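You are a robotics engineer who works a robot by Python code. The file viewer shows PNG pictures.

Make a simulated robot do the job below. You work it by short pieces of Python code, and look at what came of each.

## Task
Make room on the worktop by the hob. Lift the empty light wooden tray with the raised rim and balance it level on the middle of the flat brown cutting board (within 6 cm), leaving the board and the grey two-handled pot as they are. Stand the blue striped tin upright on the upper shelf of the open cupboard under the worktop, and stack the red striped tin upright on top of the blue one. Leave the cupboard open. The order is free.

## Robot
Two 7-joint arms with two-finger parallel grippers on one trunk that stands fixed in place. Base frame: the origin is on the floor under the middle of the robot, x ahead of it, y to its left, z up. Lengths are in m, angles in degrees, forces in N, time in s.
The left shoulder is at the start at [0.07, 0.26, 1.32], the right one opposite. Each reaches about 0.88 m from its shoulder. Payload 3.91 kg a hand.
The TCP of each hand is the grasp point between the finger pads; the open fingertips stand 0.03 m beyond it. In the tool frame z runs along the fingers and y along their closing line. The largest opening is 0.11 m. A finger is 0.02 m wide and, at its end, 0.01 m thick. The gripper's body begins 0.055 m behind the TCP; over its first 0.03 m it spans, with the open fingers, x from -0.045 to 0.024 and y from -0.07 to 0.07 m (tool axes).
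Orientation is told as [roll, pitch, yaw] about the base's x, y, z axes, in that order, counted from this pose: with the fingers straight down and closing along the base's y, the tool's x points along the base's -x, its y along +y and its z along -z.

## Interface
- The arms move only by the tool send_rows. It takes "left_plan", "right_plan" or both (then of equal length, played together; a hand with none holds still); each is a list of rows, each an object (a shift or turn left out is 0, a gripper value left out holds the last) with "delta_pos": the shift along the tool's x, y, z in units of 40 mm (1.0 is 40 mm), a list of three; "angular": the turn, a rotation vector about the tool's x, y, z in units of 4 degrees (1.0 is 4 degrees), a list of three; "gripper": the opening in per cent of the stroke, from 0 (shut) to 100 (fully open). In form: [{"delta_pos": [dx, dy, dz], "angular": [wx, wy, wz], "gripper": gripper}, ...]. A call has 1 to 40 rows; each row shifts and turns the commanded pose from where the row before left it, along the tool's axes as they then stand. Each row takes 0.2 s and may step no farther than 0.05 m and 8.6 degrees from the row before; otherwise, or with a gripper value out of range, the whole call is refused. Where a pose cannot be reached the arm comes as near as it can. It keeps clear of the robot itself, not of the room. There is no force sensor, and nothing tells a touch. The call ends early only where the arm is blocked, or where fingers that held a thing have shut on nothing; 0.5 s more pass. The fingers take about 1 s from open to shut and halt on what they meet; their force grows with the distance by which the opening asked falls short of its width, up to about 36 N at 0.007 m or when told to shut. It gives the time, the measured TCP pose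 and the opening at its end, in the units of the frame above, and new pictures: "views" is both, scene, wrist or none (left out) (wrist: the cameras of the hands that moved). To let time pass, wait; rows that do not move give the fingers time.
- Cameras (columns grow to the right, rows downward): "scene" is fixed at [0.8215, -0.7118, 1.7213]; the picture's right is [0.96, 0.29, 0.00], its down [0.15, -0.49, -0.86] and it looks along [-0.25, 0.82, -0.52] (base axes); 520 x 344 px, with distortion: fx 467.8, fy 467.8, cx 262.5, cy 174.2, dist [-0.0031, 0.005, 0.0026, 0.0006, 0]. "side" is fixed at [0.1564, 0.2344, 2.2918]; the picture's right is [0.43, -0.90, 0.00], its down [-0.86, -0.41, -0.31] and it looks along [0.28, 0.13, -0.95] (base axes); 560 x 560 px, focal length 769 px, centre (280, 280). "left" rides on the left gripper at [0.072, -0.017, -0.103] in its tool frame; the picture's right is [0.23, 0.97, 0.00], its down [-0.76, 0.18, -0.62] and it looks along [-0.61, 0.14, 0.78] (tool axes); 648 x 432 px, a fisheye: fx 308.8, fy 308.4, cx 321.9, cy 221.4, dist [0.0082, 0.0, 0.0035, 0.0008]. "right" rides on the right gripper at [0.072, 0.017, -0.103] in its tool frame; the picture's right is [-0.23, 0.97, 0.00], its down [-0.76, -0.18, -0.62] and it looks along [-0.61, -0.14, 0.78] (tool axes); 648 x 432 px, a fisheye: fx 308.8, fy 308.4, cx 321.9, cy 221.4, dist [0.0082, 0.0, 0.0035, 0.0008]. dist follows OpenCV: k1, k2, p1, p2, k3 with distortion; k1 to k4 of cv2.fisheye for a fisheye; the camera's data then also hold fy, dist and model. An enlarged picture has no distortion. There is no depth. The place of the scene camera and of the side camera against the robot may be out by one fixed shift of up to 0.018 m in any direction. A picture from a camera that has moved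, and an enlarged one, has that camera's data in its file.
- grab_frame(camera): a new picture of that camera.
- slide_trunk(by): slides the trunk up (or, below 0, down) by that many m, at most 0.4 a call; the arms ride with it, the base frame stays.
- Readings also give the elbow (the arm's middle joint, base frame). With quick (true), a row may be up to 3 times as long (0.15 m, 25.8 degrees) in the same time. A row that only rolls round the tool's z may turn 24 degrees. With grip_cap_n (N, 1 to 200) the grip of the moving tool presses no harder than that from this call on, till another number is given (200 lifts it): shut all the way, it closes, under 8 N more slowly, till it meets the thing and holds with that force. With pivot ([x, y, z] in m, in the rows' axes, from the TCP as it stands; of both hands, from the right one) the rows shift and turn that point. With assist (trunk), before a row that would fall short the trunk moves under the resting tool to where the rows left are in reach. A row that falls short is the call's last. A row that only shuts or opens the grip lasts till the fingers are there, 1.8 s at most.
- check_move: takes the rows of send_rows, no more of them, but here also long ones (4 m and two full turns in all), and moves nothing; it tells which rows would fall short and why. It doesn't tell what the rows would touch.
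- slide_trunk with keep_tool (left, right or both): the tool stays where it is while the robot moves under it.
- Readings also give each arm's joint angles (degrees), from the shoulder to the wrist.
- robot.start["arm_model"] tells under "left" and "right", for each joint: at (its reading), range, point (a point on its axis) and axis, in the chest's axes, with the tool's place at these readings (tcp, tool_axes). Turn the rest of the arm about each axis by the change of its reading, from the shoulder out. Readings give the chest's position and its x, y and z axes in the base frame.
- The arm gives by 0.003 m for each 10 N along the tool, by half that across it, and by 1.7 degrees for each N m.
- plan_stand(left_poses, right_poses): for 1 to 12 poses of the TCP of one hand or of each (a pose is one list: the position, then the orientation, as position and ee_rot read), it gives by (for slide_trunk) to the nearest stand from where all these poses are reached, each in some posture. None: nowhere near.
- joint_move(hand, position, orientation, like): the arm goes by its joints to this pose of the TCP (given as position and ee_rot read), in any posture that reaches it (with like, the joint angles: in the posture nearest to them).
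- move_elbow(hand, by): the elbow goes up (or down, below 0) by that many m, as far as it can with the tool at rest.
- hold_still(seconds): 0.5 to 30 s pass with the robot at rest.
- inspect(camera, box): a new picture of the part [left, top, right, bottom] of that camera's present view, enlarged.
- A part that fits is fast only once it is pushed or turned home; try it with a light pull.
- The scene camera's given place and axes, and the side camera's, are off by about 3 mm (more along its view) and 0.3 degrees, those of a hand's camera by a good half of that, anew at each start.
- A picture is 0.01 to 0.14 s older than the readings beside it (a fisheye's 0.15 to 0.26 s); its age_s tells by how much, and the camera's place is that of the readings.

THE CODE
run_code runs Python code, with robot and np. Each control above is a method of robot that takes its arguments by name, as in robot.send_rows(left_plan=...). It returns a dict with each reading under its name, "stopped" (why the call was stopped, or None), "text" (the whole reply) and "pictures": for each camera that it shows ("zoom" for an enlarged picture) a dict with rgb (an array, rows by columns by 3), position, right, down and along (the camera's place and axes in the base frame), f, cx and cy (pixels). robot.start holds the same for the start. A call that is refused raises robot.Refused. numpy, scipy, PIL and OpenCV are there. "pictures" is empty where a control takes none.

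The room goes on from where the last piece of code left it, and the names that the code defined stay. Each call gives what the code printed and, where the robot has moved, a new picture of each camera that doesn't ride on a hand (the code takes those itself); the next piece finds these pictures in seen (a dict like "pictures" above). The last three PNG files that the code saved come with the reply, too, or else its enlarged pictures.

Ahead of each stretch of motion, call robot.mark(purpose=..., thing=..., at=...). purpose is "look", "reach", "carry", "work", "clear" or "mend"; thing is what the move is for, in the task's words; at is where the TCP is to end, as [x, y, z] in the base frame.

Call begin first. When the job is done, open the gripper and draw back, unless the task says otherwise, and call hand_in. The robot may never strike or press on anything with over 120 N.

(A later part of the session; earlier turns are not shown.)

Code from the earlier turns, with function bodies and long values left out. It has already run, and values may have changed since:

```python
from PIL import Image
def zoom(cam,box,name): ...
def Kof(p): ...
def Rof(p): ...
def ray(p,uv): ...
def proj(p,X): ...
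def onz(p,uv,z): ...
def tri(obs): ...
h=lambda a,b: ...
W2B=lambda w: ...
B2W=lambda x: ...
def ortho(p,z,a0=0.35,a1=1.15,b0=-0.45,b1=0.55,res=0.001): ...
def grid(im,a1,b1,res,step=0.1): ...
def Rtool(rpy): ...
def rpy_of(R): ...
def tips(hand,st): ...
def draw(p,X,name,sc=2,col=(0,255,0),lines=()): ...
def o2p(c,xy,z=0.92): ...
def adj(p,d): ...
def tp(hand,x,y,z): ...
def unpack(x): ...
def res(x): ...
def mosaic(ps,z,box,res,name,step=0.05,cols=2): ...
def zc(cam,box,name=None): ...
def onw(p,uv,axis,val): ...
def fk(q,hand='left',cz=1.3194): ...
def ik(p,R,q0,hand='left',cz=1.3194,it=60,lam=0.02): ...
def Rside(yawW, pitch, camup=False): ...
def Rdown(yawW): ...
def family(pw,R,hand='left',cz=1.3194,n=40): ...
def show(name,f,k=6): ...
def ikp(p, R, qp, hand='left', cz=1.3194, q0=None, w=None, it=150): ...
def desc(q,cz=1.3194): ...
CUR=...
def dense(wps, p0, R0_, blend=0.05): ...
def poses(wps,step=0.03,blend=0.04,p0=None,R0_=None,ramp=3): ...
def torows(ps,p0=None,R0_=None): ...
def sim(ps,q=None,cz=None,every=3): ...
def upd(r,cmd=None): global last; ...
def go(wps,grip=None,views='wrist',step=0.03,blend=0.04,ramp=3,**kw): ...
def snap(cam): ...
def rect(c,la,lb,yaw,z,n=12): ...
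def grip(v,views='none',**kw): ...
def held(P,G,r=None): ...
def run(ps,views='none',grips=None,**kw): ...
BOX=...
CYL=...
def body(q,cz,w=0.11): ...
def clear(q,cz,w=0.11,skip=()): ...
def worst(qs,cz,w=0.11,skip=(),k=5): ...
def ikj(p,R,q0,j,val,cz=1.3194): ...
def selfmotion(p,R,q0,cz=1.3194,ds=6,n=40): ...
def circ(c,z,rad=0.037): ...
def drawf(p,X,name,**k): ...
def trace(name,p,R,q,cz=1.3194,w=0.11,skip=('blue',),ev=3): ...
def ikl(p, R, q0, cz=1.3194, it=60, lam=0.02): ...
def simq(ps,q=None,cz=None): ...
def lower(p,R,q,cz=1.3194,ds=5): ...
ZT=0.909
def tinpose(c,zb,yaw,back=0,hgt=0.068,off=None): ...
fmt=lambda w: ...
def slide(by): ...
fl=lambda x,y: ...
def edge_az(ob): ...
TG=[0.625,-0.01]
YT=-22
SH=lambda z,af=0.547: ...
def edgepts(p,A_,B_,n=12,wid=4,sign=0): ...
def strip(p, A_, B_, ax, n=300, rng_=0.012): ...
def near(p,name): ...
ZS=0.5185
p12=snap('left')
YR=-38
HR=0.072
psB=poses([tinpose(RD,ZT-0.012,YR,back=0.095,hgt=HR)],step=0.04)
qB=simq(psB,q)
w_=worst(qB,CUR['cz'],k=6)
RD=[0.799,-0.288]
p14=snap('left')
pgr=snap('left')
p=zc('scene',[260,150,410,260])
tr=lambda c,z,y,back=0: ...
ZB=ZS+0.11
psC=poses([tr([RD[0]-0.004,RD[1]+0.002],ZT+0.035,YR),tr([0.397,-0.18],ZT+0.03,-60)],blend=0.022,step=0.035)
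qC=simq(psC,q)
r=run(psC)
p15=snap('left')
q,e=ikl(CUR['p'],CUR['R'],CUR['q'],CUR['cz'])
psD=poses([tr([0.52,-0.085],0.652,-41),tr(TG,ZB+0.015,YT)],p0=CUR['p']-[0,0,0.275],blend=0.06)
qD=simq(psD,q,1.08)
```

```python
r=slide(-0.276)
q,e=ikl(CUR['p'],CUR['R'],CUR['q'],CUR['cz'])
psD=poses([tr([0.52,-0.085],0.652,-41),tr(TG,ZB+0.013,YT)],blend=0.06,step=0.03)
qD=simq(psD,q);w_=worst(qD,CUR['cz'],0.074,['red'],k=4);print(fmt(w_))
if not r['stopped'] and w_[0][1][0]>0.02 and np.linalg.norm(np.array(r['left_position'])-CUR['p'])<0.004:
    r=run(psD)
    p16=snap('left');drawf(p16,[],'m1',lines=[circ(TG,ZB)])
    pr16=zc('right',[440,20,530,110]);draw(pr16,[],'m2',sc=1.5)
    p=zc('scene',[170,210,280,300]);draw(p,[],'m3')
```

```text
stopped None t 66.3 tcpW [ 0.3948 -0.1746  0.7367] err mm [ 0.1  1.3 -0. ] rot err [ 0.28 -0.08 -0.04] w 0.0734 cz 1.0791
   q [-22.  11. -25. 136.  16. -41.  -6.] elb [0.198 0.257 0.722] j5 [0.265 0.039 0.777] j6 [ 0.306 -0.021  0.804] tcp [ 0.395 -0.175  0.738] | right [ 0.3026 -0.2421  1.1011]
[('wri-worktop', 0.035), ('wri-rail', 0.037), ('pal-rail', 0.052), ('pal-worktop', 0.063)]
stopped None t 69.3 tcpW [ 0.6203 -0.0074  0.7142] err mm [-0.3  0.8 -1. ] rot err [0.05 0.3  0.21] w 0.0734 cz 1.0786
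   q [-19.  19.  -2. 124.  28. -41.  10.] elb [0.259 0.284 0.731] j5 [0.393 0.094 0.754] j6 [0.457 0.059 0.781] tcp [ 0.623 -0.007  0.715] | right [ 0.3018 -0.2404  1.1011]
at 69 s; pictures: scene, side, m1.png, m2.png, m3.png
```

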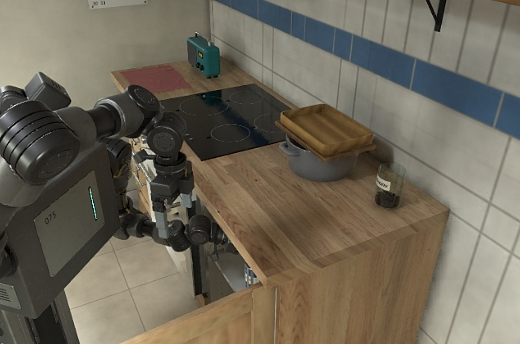

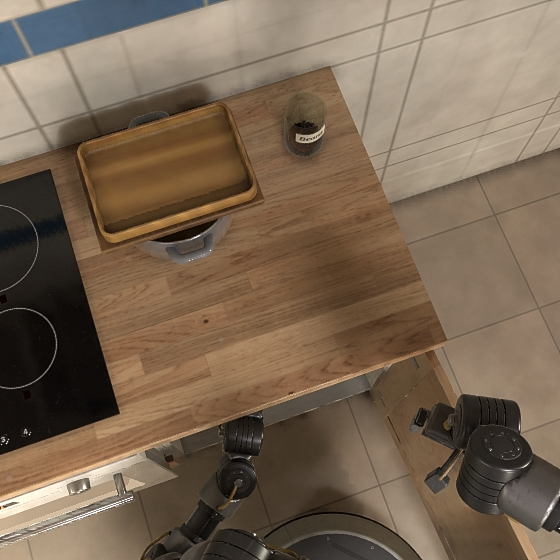

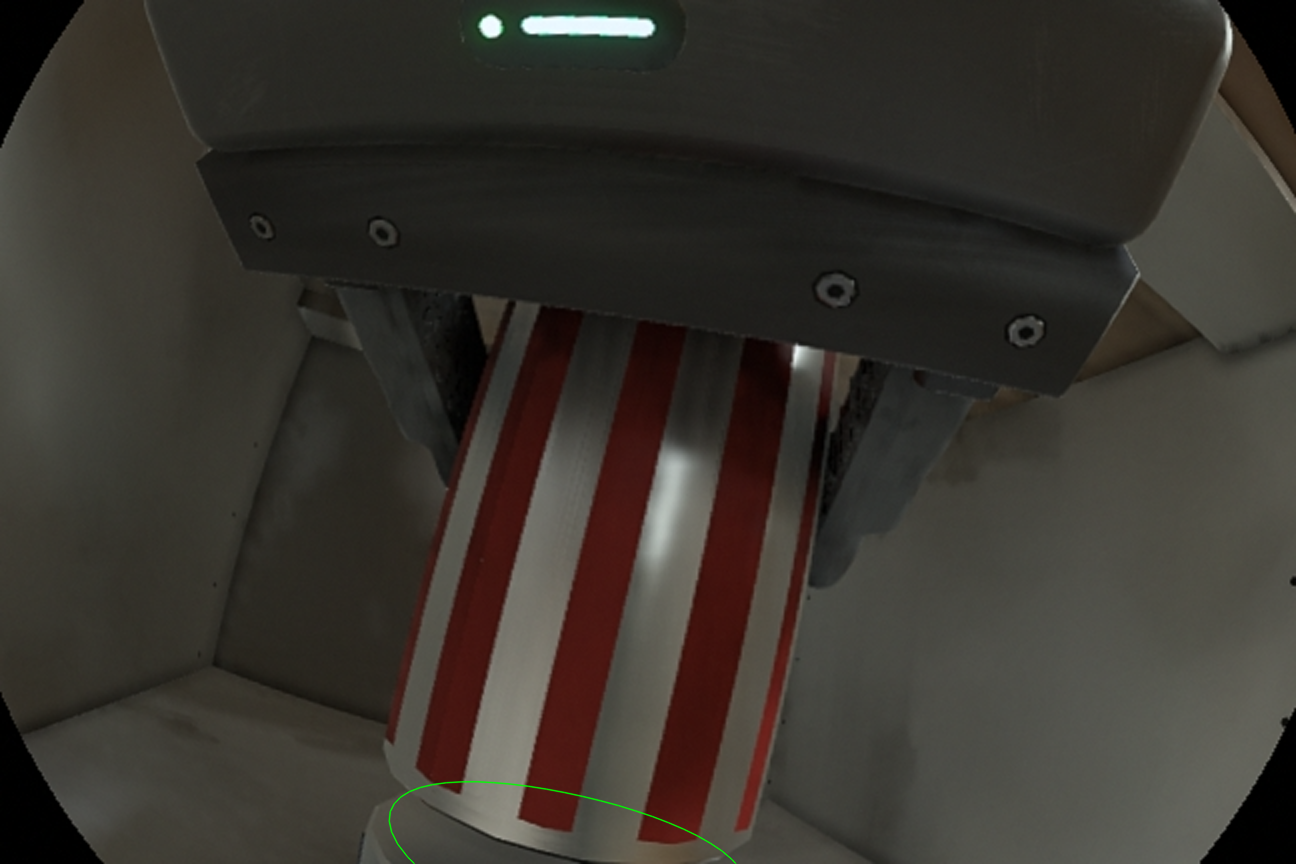

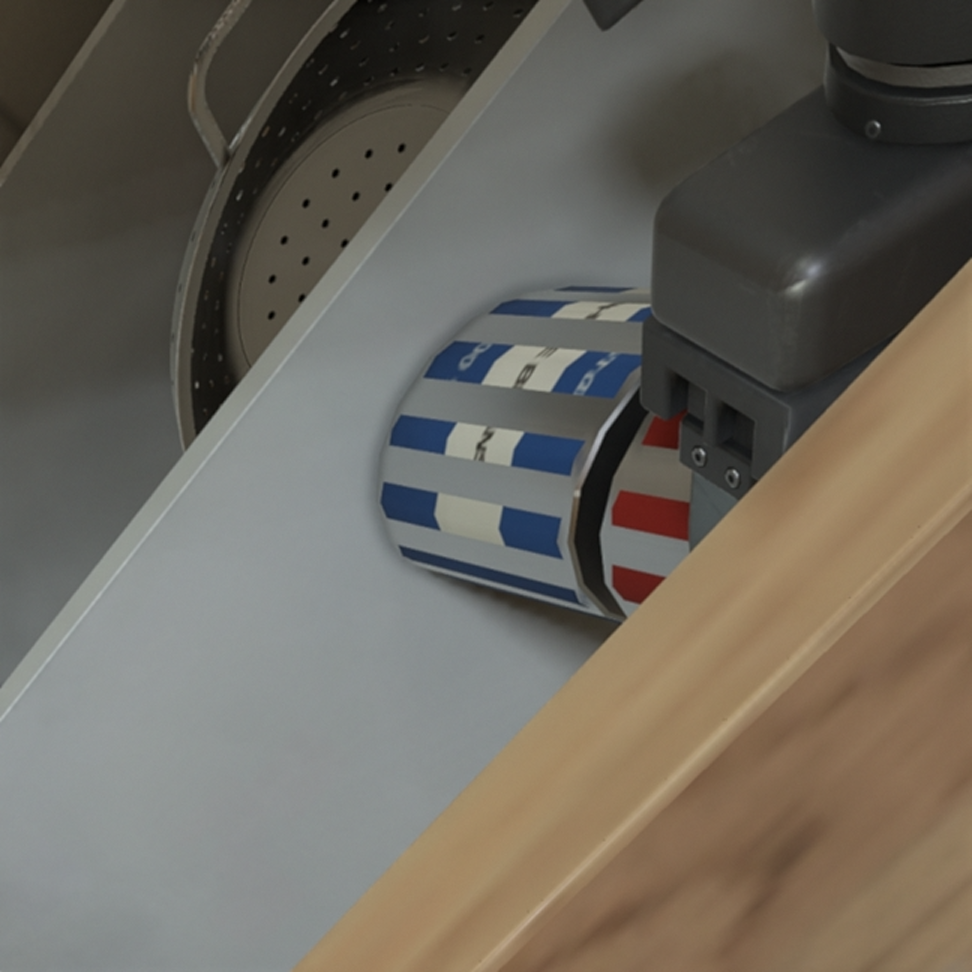

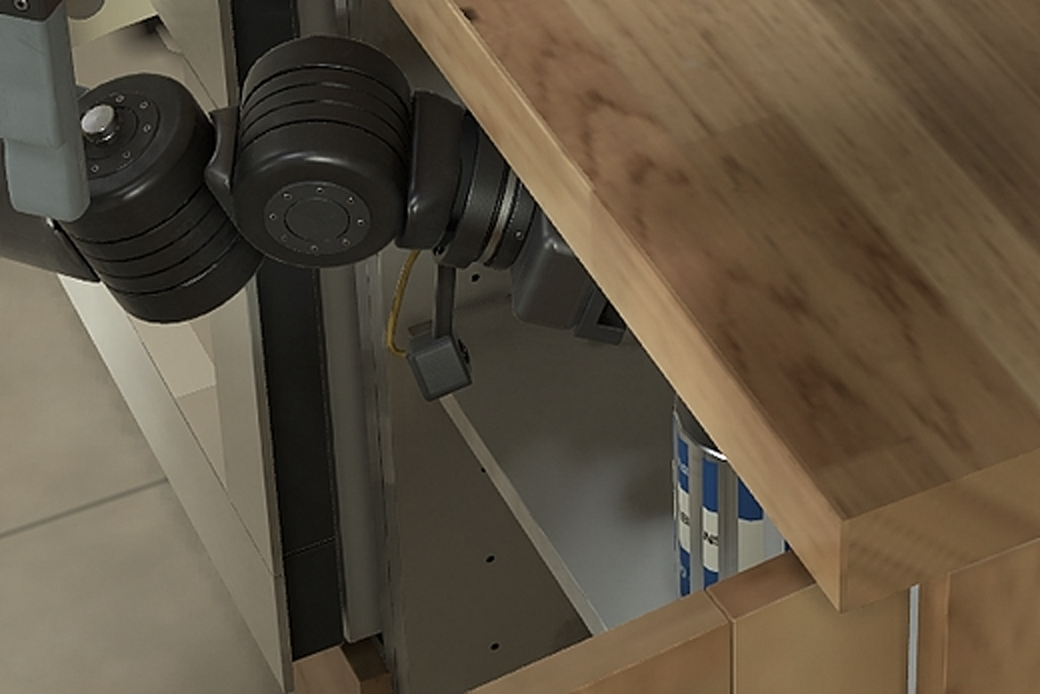

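```python
def az(p,uv):
    d=B2W(ray(p,uv)[1]);return np.degrees(np.arctan2(d[1],d[0]))
print('red',[round(az(p16,fl(*u)),2) for u in[(386,738),(420,585),(447,490)]],'blue',[round(az(p16,fl(*u)),2) for u in[(363,836),(358,862)]])
print('R blue rim',[onw(pr16,(u[0]/1.5,u[1]/1.5),2,ZB) for u in[(569,541),(598,433),(583,591)]])
print('R red foot',[onw(pr16,(u[0]/1.5,u[1]/1.5),2,ZB+0.013) for u in[(600,529),(615,474),(604,583)]])
a_=grid(ortho(pr16,ZB,0.57,0.65,-0.06,0.03,0.0002),0.65,0.03,0.0002,0.01);b_=grid(ortho(pr16,ZB+0.013,0.57,0.65,-0.06,0.03,0.0002),0.65,0.03,0.0002,0.01)
Image.fromarray(np.hstack([a_,b_])).save('m1.png')
```

```text
red [np.float64(3.88), np.float64(3.98), np.float64(3.87)] blue [np.float64(4.32), np.float64(4.39)]
R blue rim [array([ 0.5997, -0.0411,  0.6285]), array([ 0.584 , -0.0224,  0.6285]), array([ 0.6137, -0.0461,  0.6285])]
R red foot [array([ 0.5966, -0.0382,  0.6415]), array([ 0.5887, -0.0289,  0.6415]), array([ 0.6089, -0.045 ,  0.6415])]
at 69 s; pictures: m1.png
```

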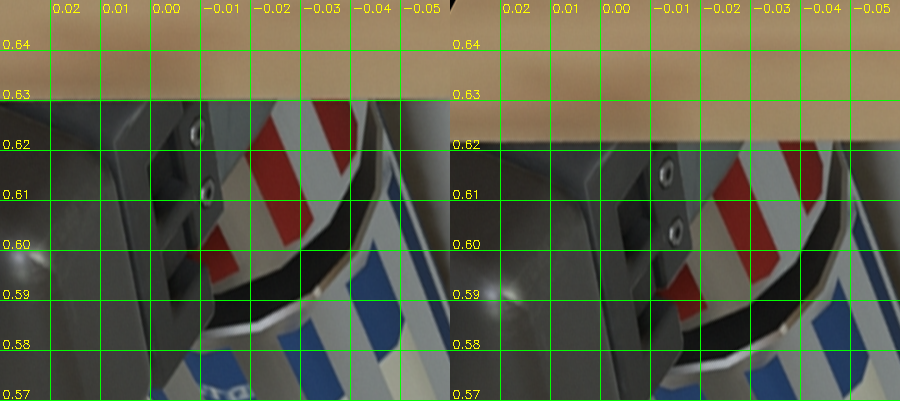

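```python
TG2=[0.625,-0.0092]
ps=[(W2B(tr(TG2,ZB+d,YT)[0]),tr(TG2,ZB+d,YT)[1]) for d in (0.009,0.005,0.002,0.0005,-0.0006)]
r=run(ps)
p17=snap('left');drawf(p17,[],'m1')
pr17=zc('right',[465,45,515,95]);draw(pr17,[],'m2',sc=1.5)
```

```text
stopped None t 70.6 tcpW [ 0.6218 -0.0063  0.7005] err mm [ 1.1  1.1 -1.1] rot err [0.04 0.2  0.11] w 0.0734 cz 1.0786
   q [-20.  19.  -2. 122.  28. -38.  11.] elb [0.255 0.285 0.731] j5 [0.391 0.095 0.744] j6 [0.456 0.059 0.767] tcp [ 0.621 -0.007  0.702] | right [ 0.3018 -0.2406  1.1011]
at 71 s; pictures: scene, side, m1.png, m2.png
```

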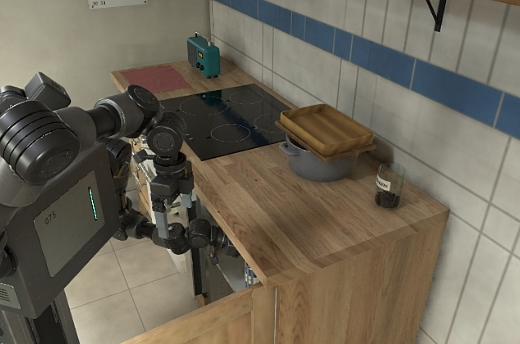

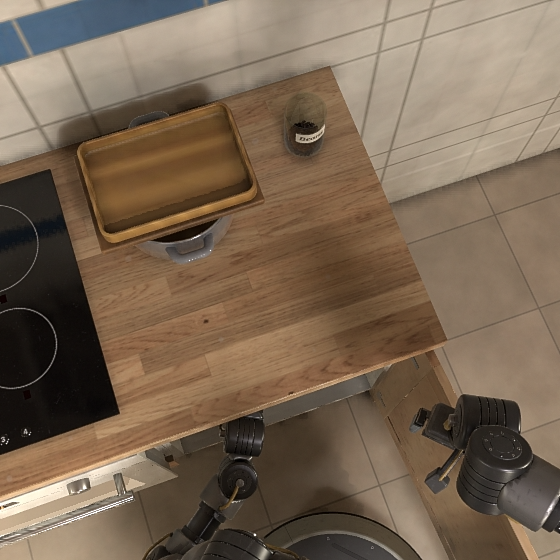

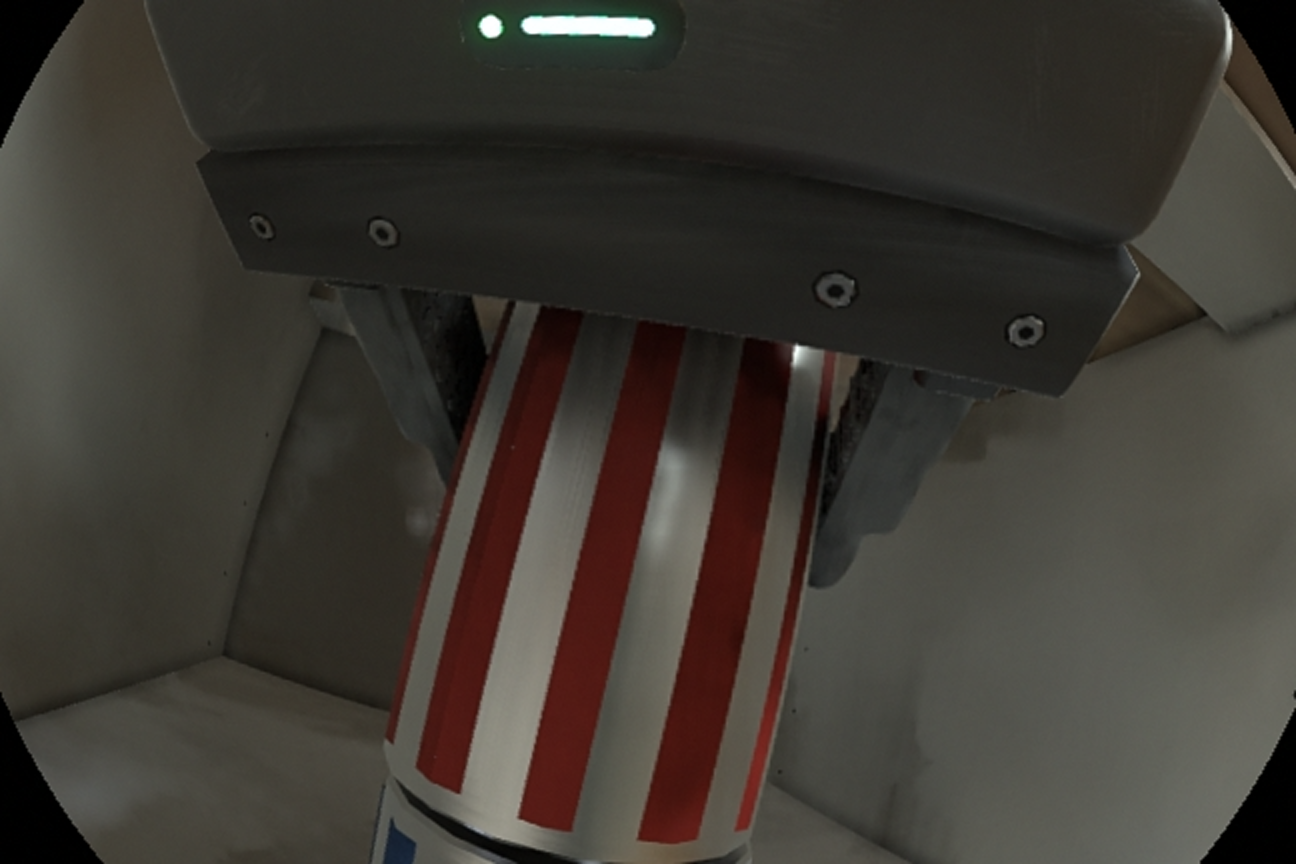

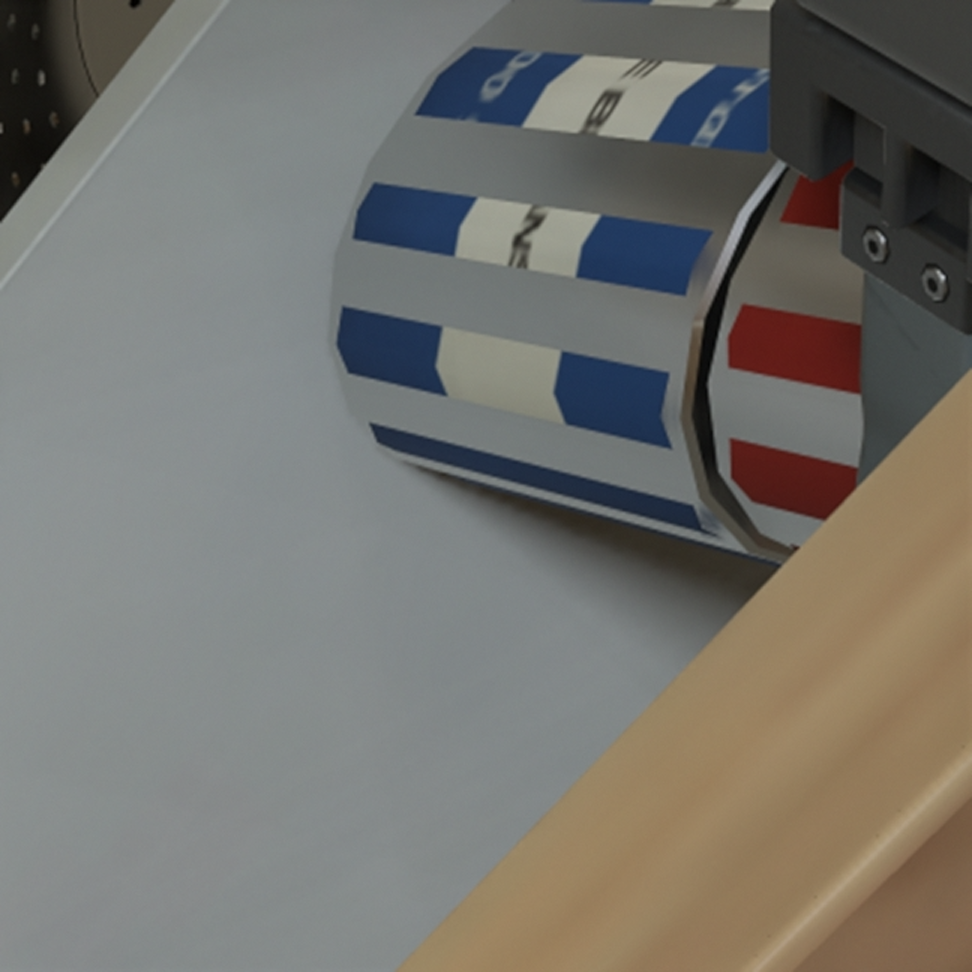

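```python
TG2=[0.6245,-0.0092]
ps=[(W2B(tr(TG2,ZB+d,YT)[0]),tr(TG2,ZB+d,YT)[1]) for d in (-0.0018,-0.0027)]
r=run(ps)
p18=snap('left');drawf(p18,[],'m1')
pr18=zc('right',[465,45,515,95]);draw(pr18,[],'m2',sc=1.5)
```

```text
stopped None t 71.1 tcpW [ 0.6206 -0.0069  0.6993] err mm [ 0.4  0.5 -0.2] rot err [0.07 0.19 0.2 ] w 0.0734 cz 1.0787
   q [-20.  19.  -2. 122.  28. -38.  10.] elb [0.254 0.285 0.731] j5 [0.39  0.095 0.743] j6 [0.455 0.059 0.766] tcp [ 0.621 -0.007  0.7  ] | right [ 0.3017 -0.2405  1.1011]
at 71 s; pictures: scene, side, m1.png, m2.png
```

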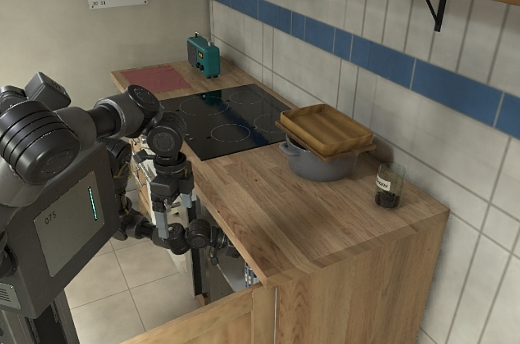

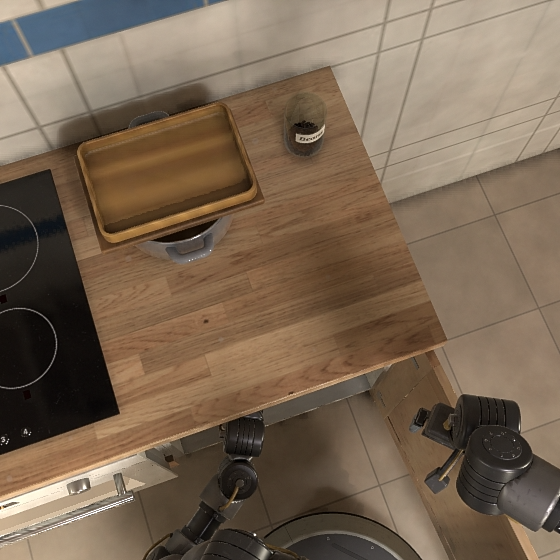

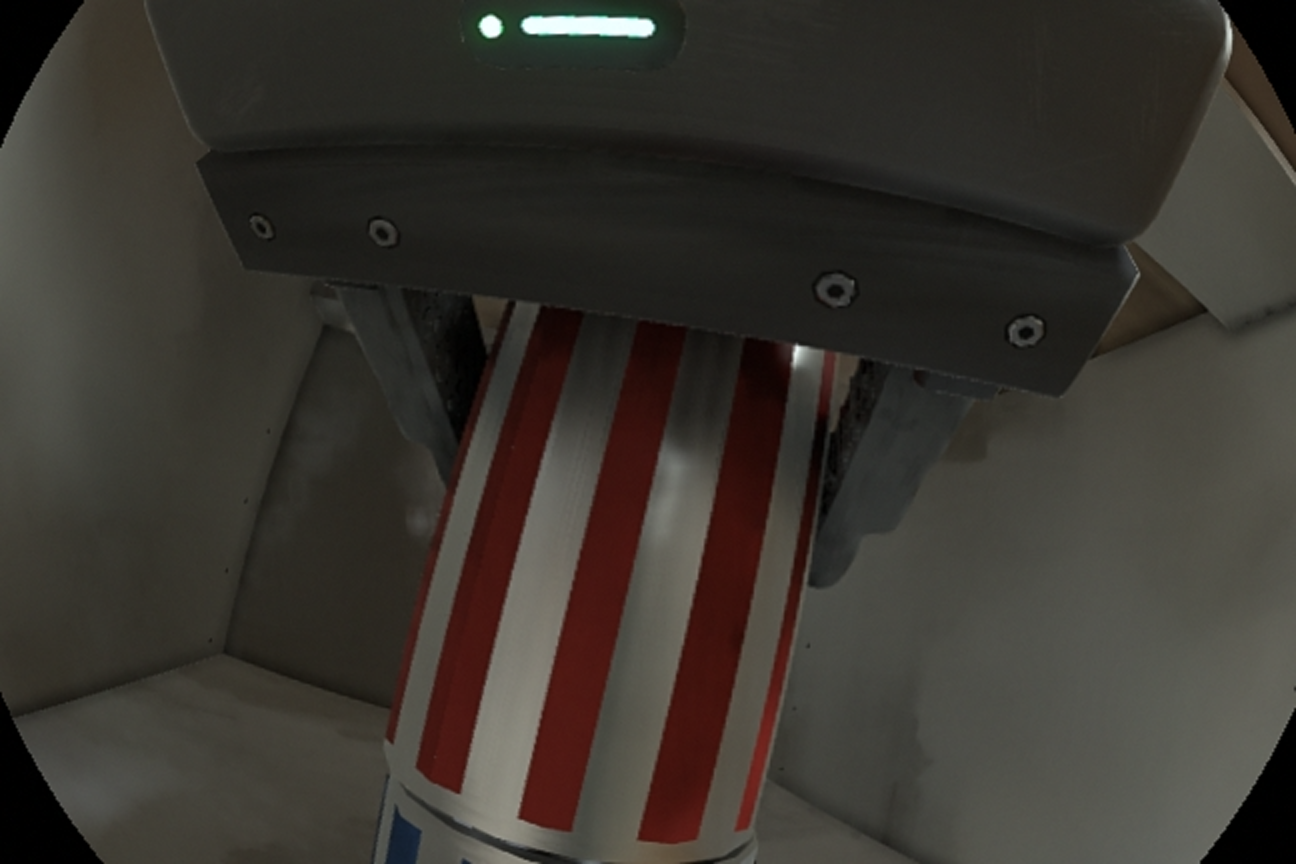

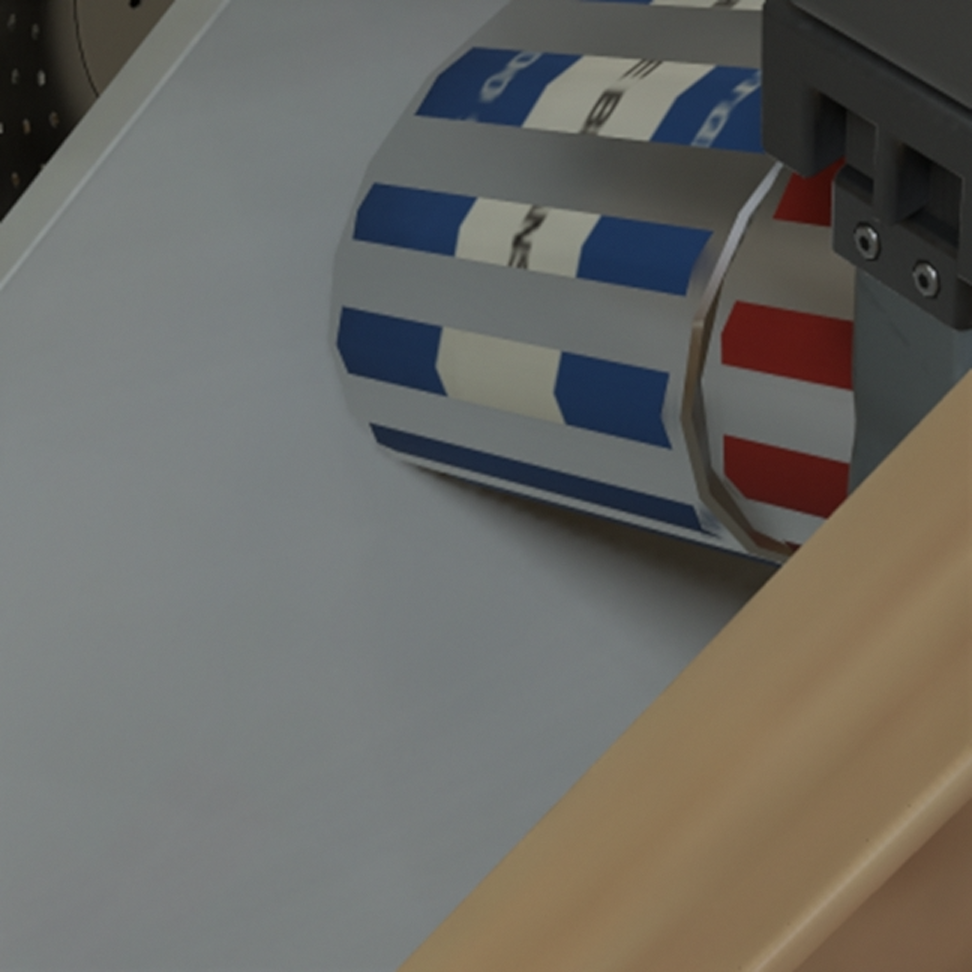

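```python
END=([0.405,-0.045,0.675],Rside(-48,20))
CYL['red']=(TG2,0.037,ZB,ZB+0.11)
q,e=ikl(CUR['p'],CUR['R'],CUR['q'],CUR['cz'])
psE=poses([tr(TG2,ZB-0.03,YT,back=0.10),END],blend=0.03,step=0.03)
qE=simq(psE,q);w_=worst(qE,CUR['cz'],k=6);c=robot.check_move(left_plan=torows(psE))['text'];print(desc(qE[-1],CUR['cz']),np.max(qE,0).round(),fmt(w_),c)
if 'every row' in c and w_[0][1][0]>0.005:
    robot.mark(purpose='clear',thing='red striped tin',at=W2B(END[0]).tolist())
    r=run([(CUR['p'],CUR['R'])]+psE,grips={0:100})
    p19=snap('left');drawf(p19,[],'m1')
    p=zc('right',[430,10,540,120]);draw(p,[],'m2',sc=1.3)
    zS=zc('scene',[260,85,390,195]);zD=zc('side',[50,70,290,290])
    mosaic([zS,zD],1.07,(0.74,1.07,-0.16,0.22),0.0006,'m3')
```

```text
q [-41.  17. -17. 131.  20. -18.   2.] elb [0.151 0.361 0.785] j5 [0.234 0.146 0.743] j6 [0.285 0.088 0.74 ] tcp [ 0.405 -0.045  0.675] [-21.  18.  -2. 133.  32. -18.  10.] [('fin-red', 0.014), ('pal-red', 0.018), ('wri-worktop', 0.052), ('wri-red', 0.053), ('wri-rail', 0.054), ('fin-blue', 0.058)] every row is in reach
stopped None t 74.5 tcpW [ 0.4061 -0.0439  0.6752] err mm [1.1 1.1 0.2] rot err [ 0.19 -0.06  0.07] w 0.1095 cz 1.0786
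   q [-41.  17. -17. 132.  21. -18.   2.] elb [0.151 0.361 0.786] j5 [0.234 0.146 0.744] j6 [0.286 0.088 0.741] tcp [ 0.406 -0.044  0.676] | right [ 0.3009 -0.2415  1.1   ]
at 74 s; pictures: scene, side, m1.png, m2.png, m3.png
```

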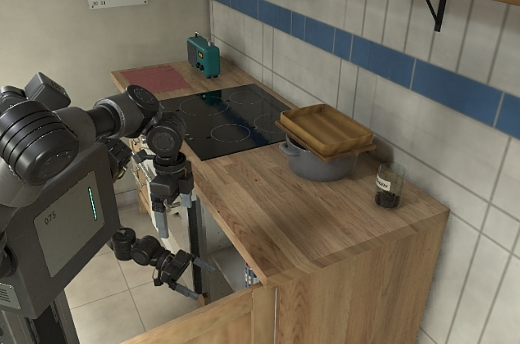

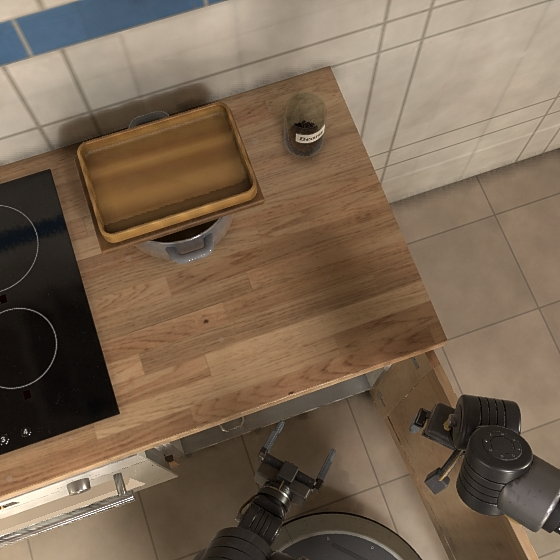

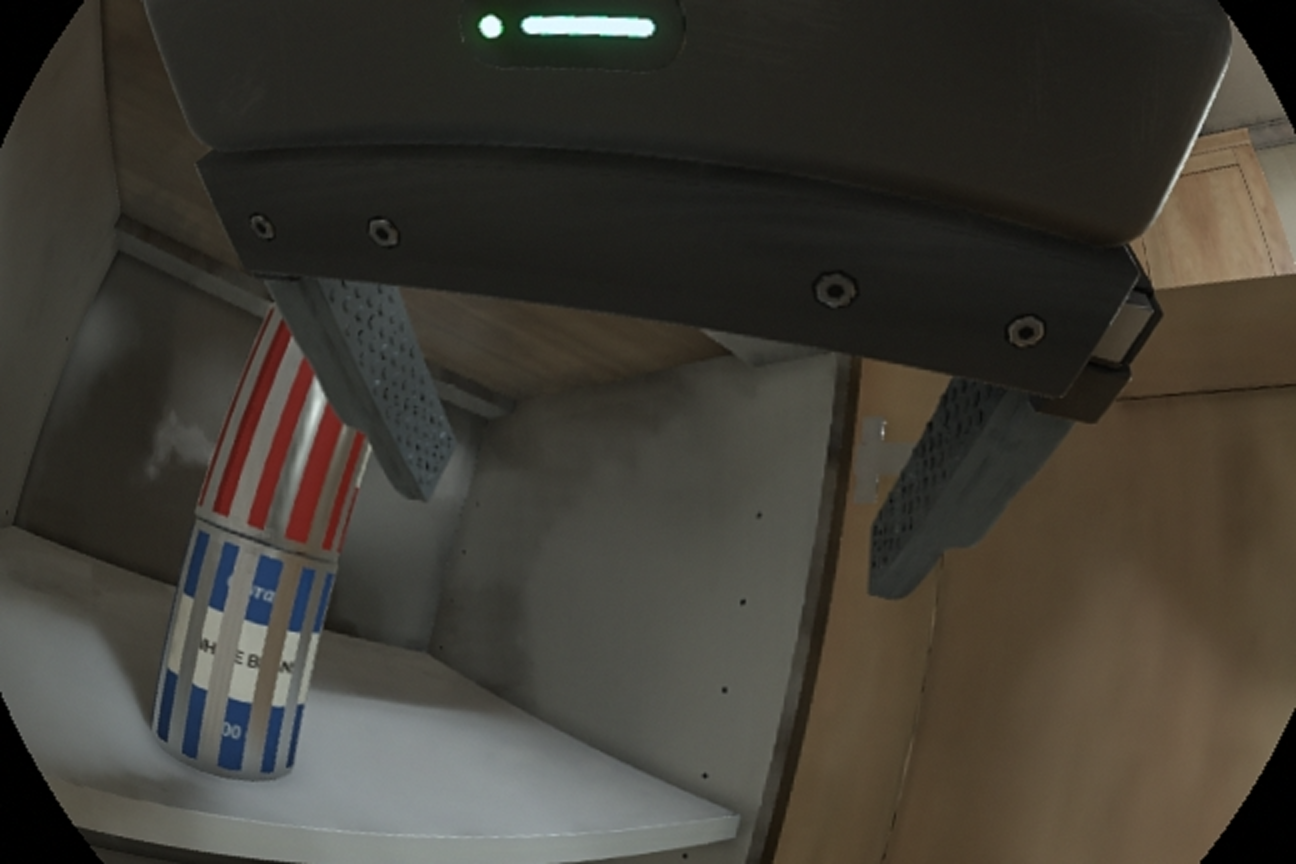

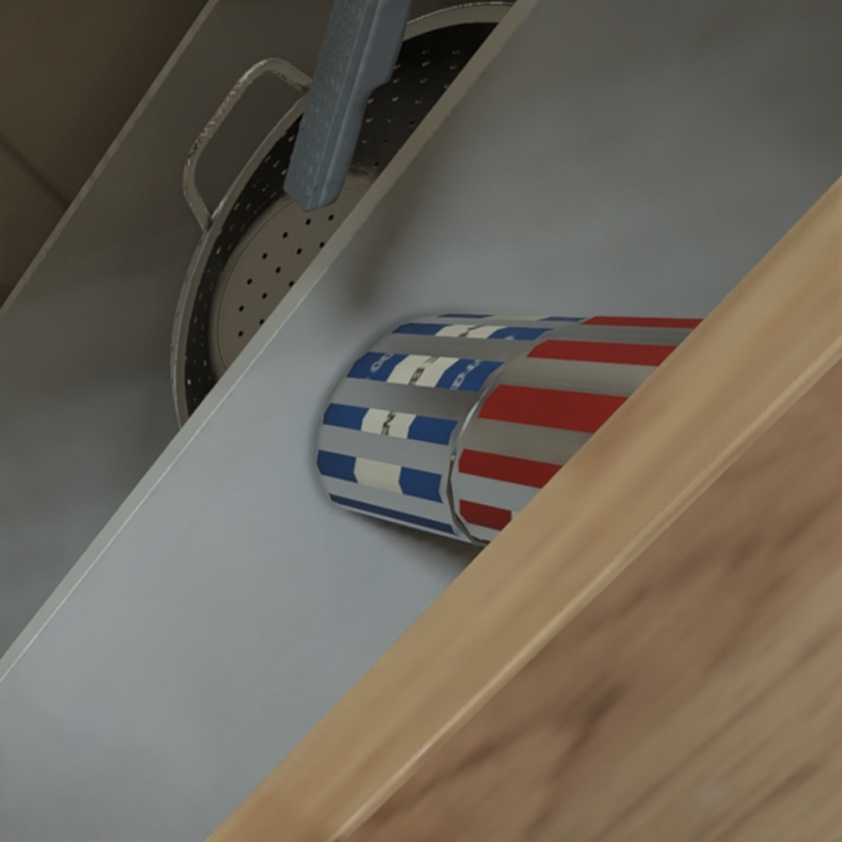

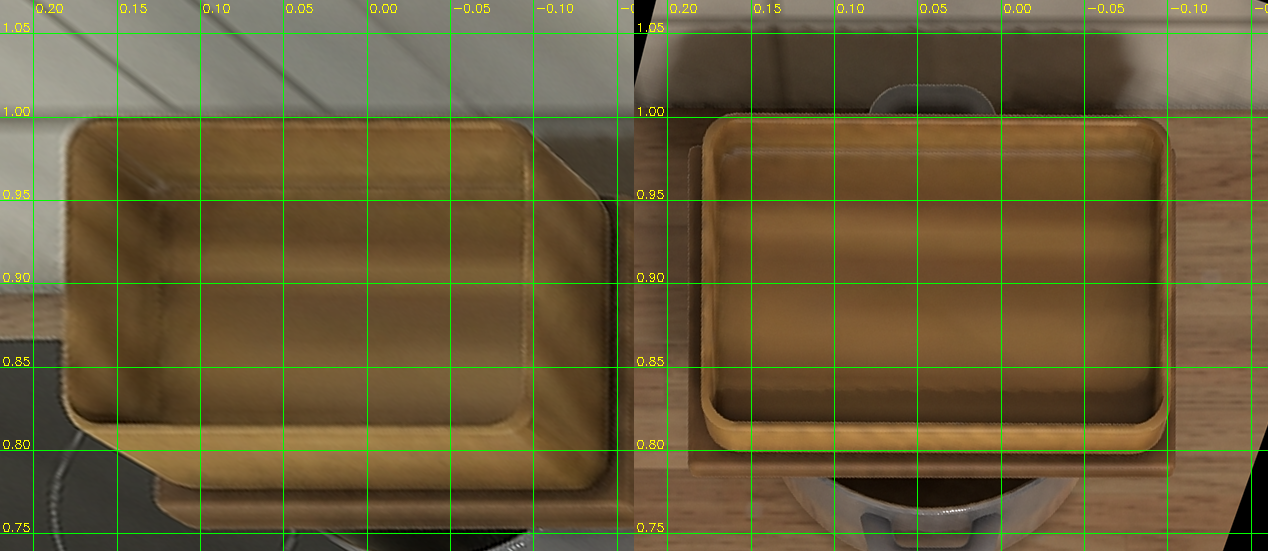

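Request:
hand_in()

```text
Handed in.
```

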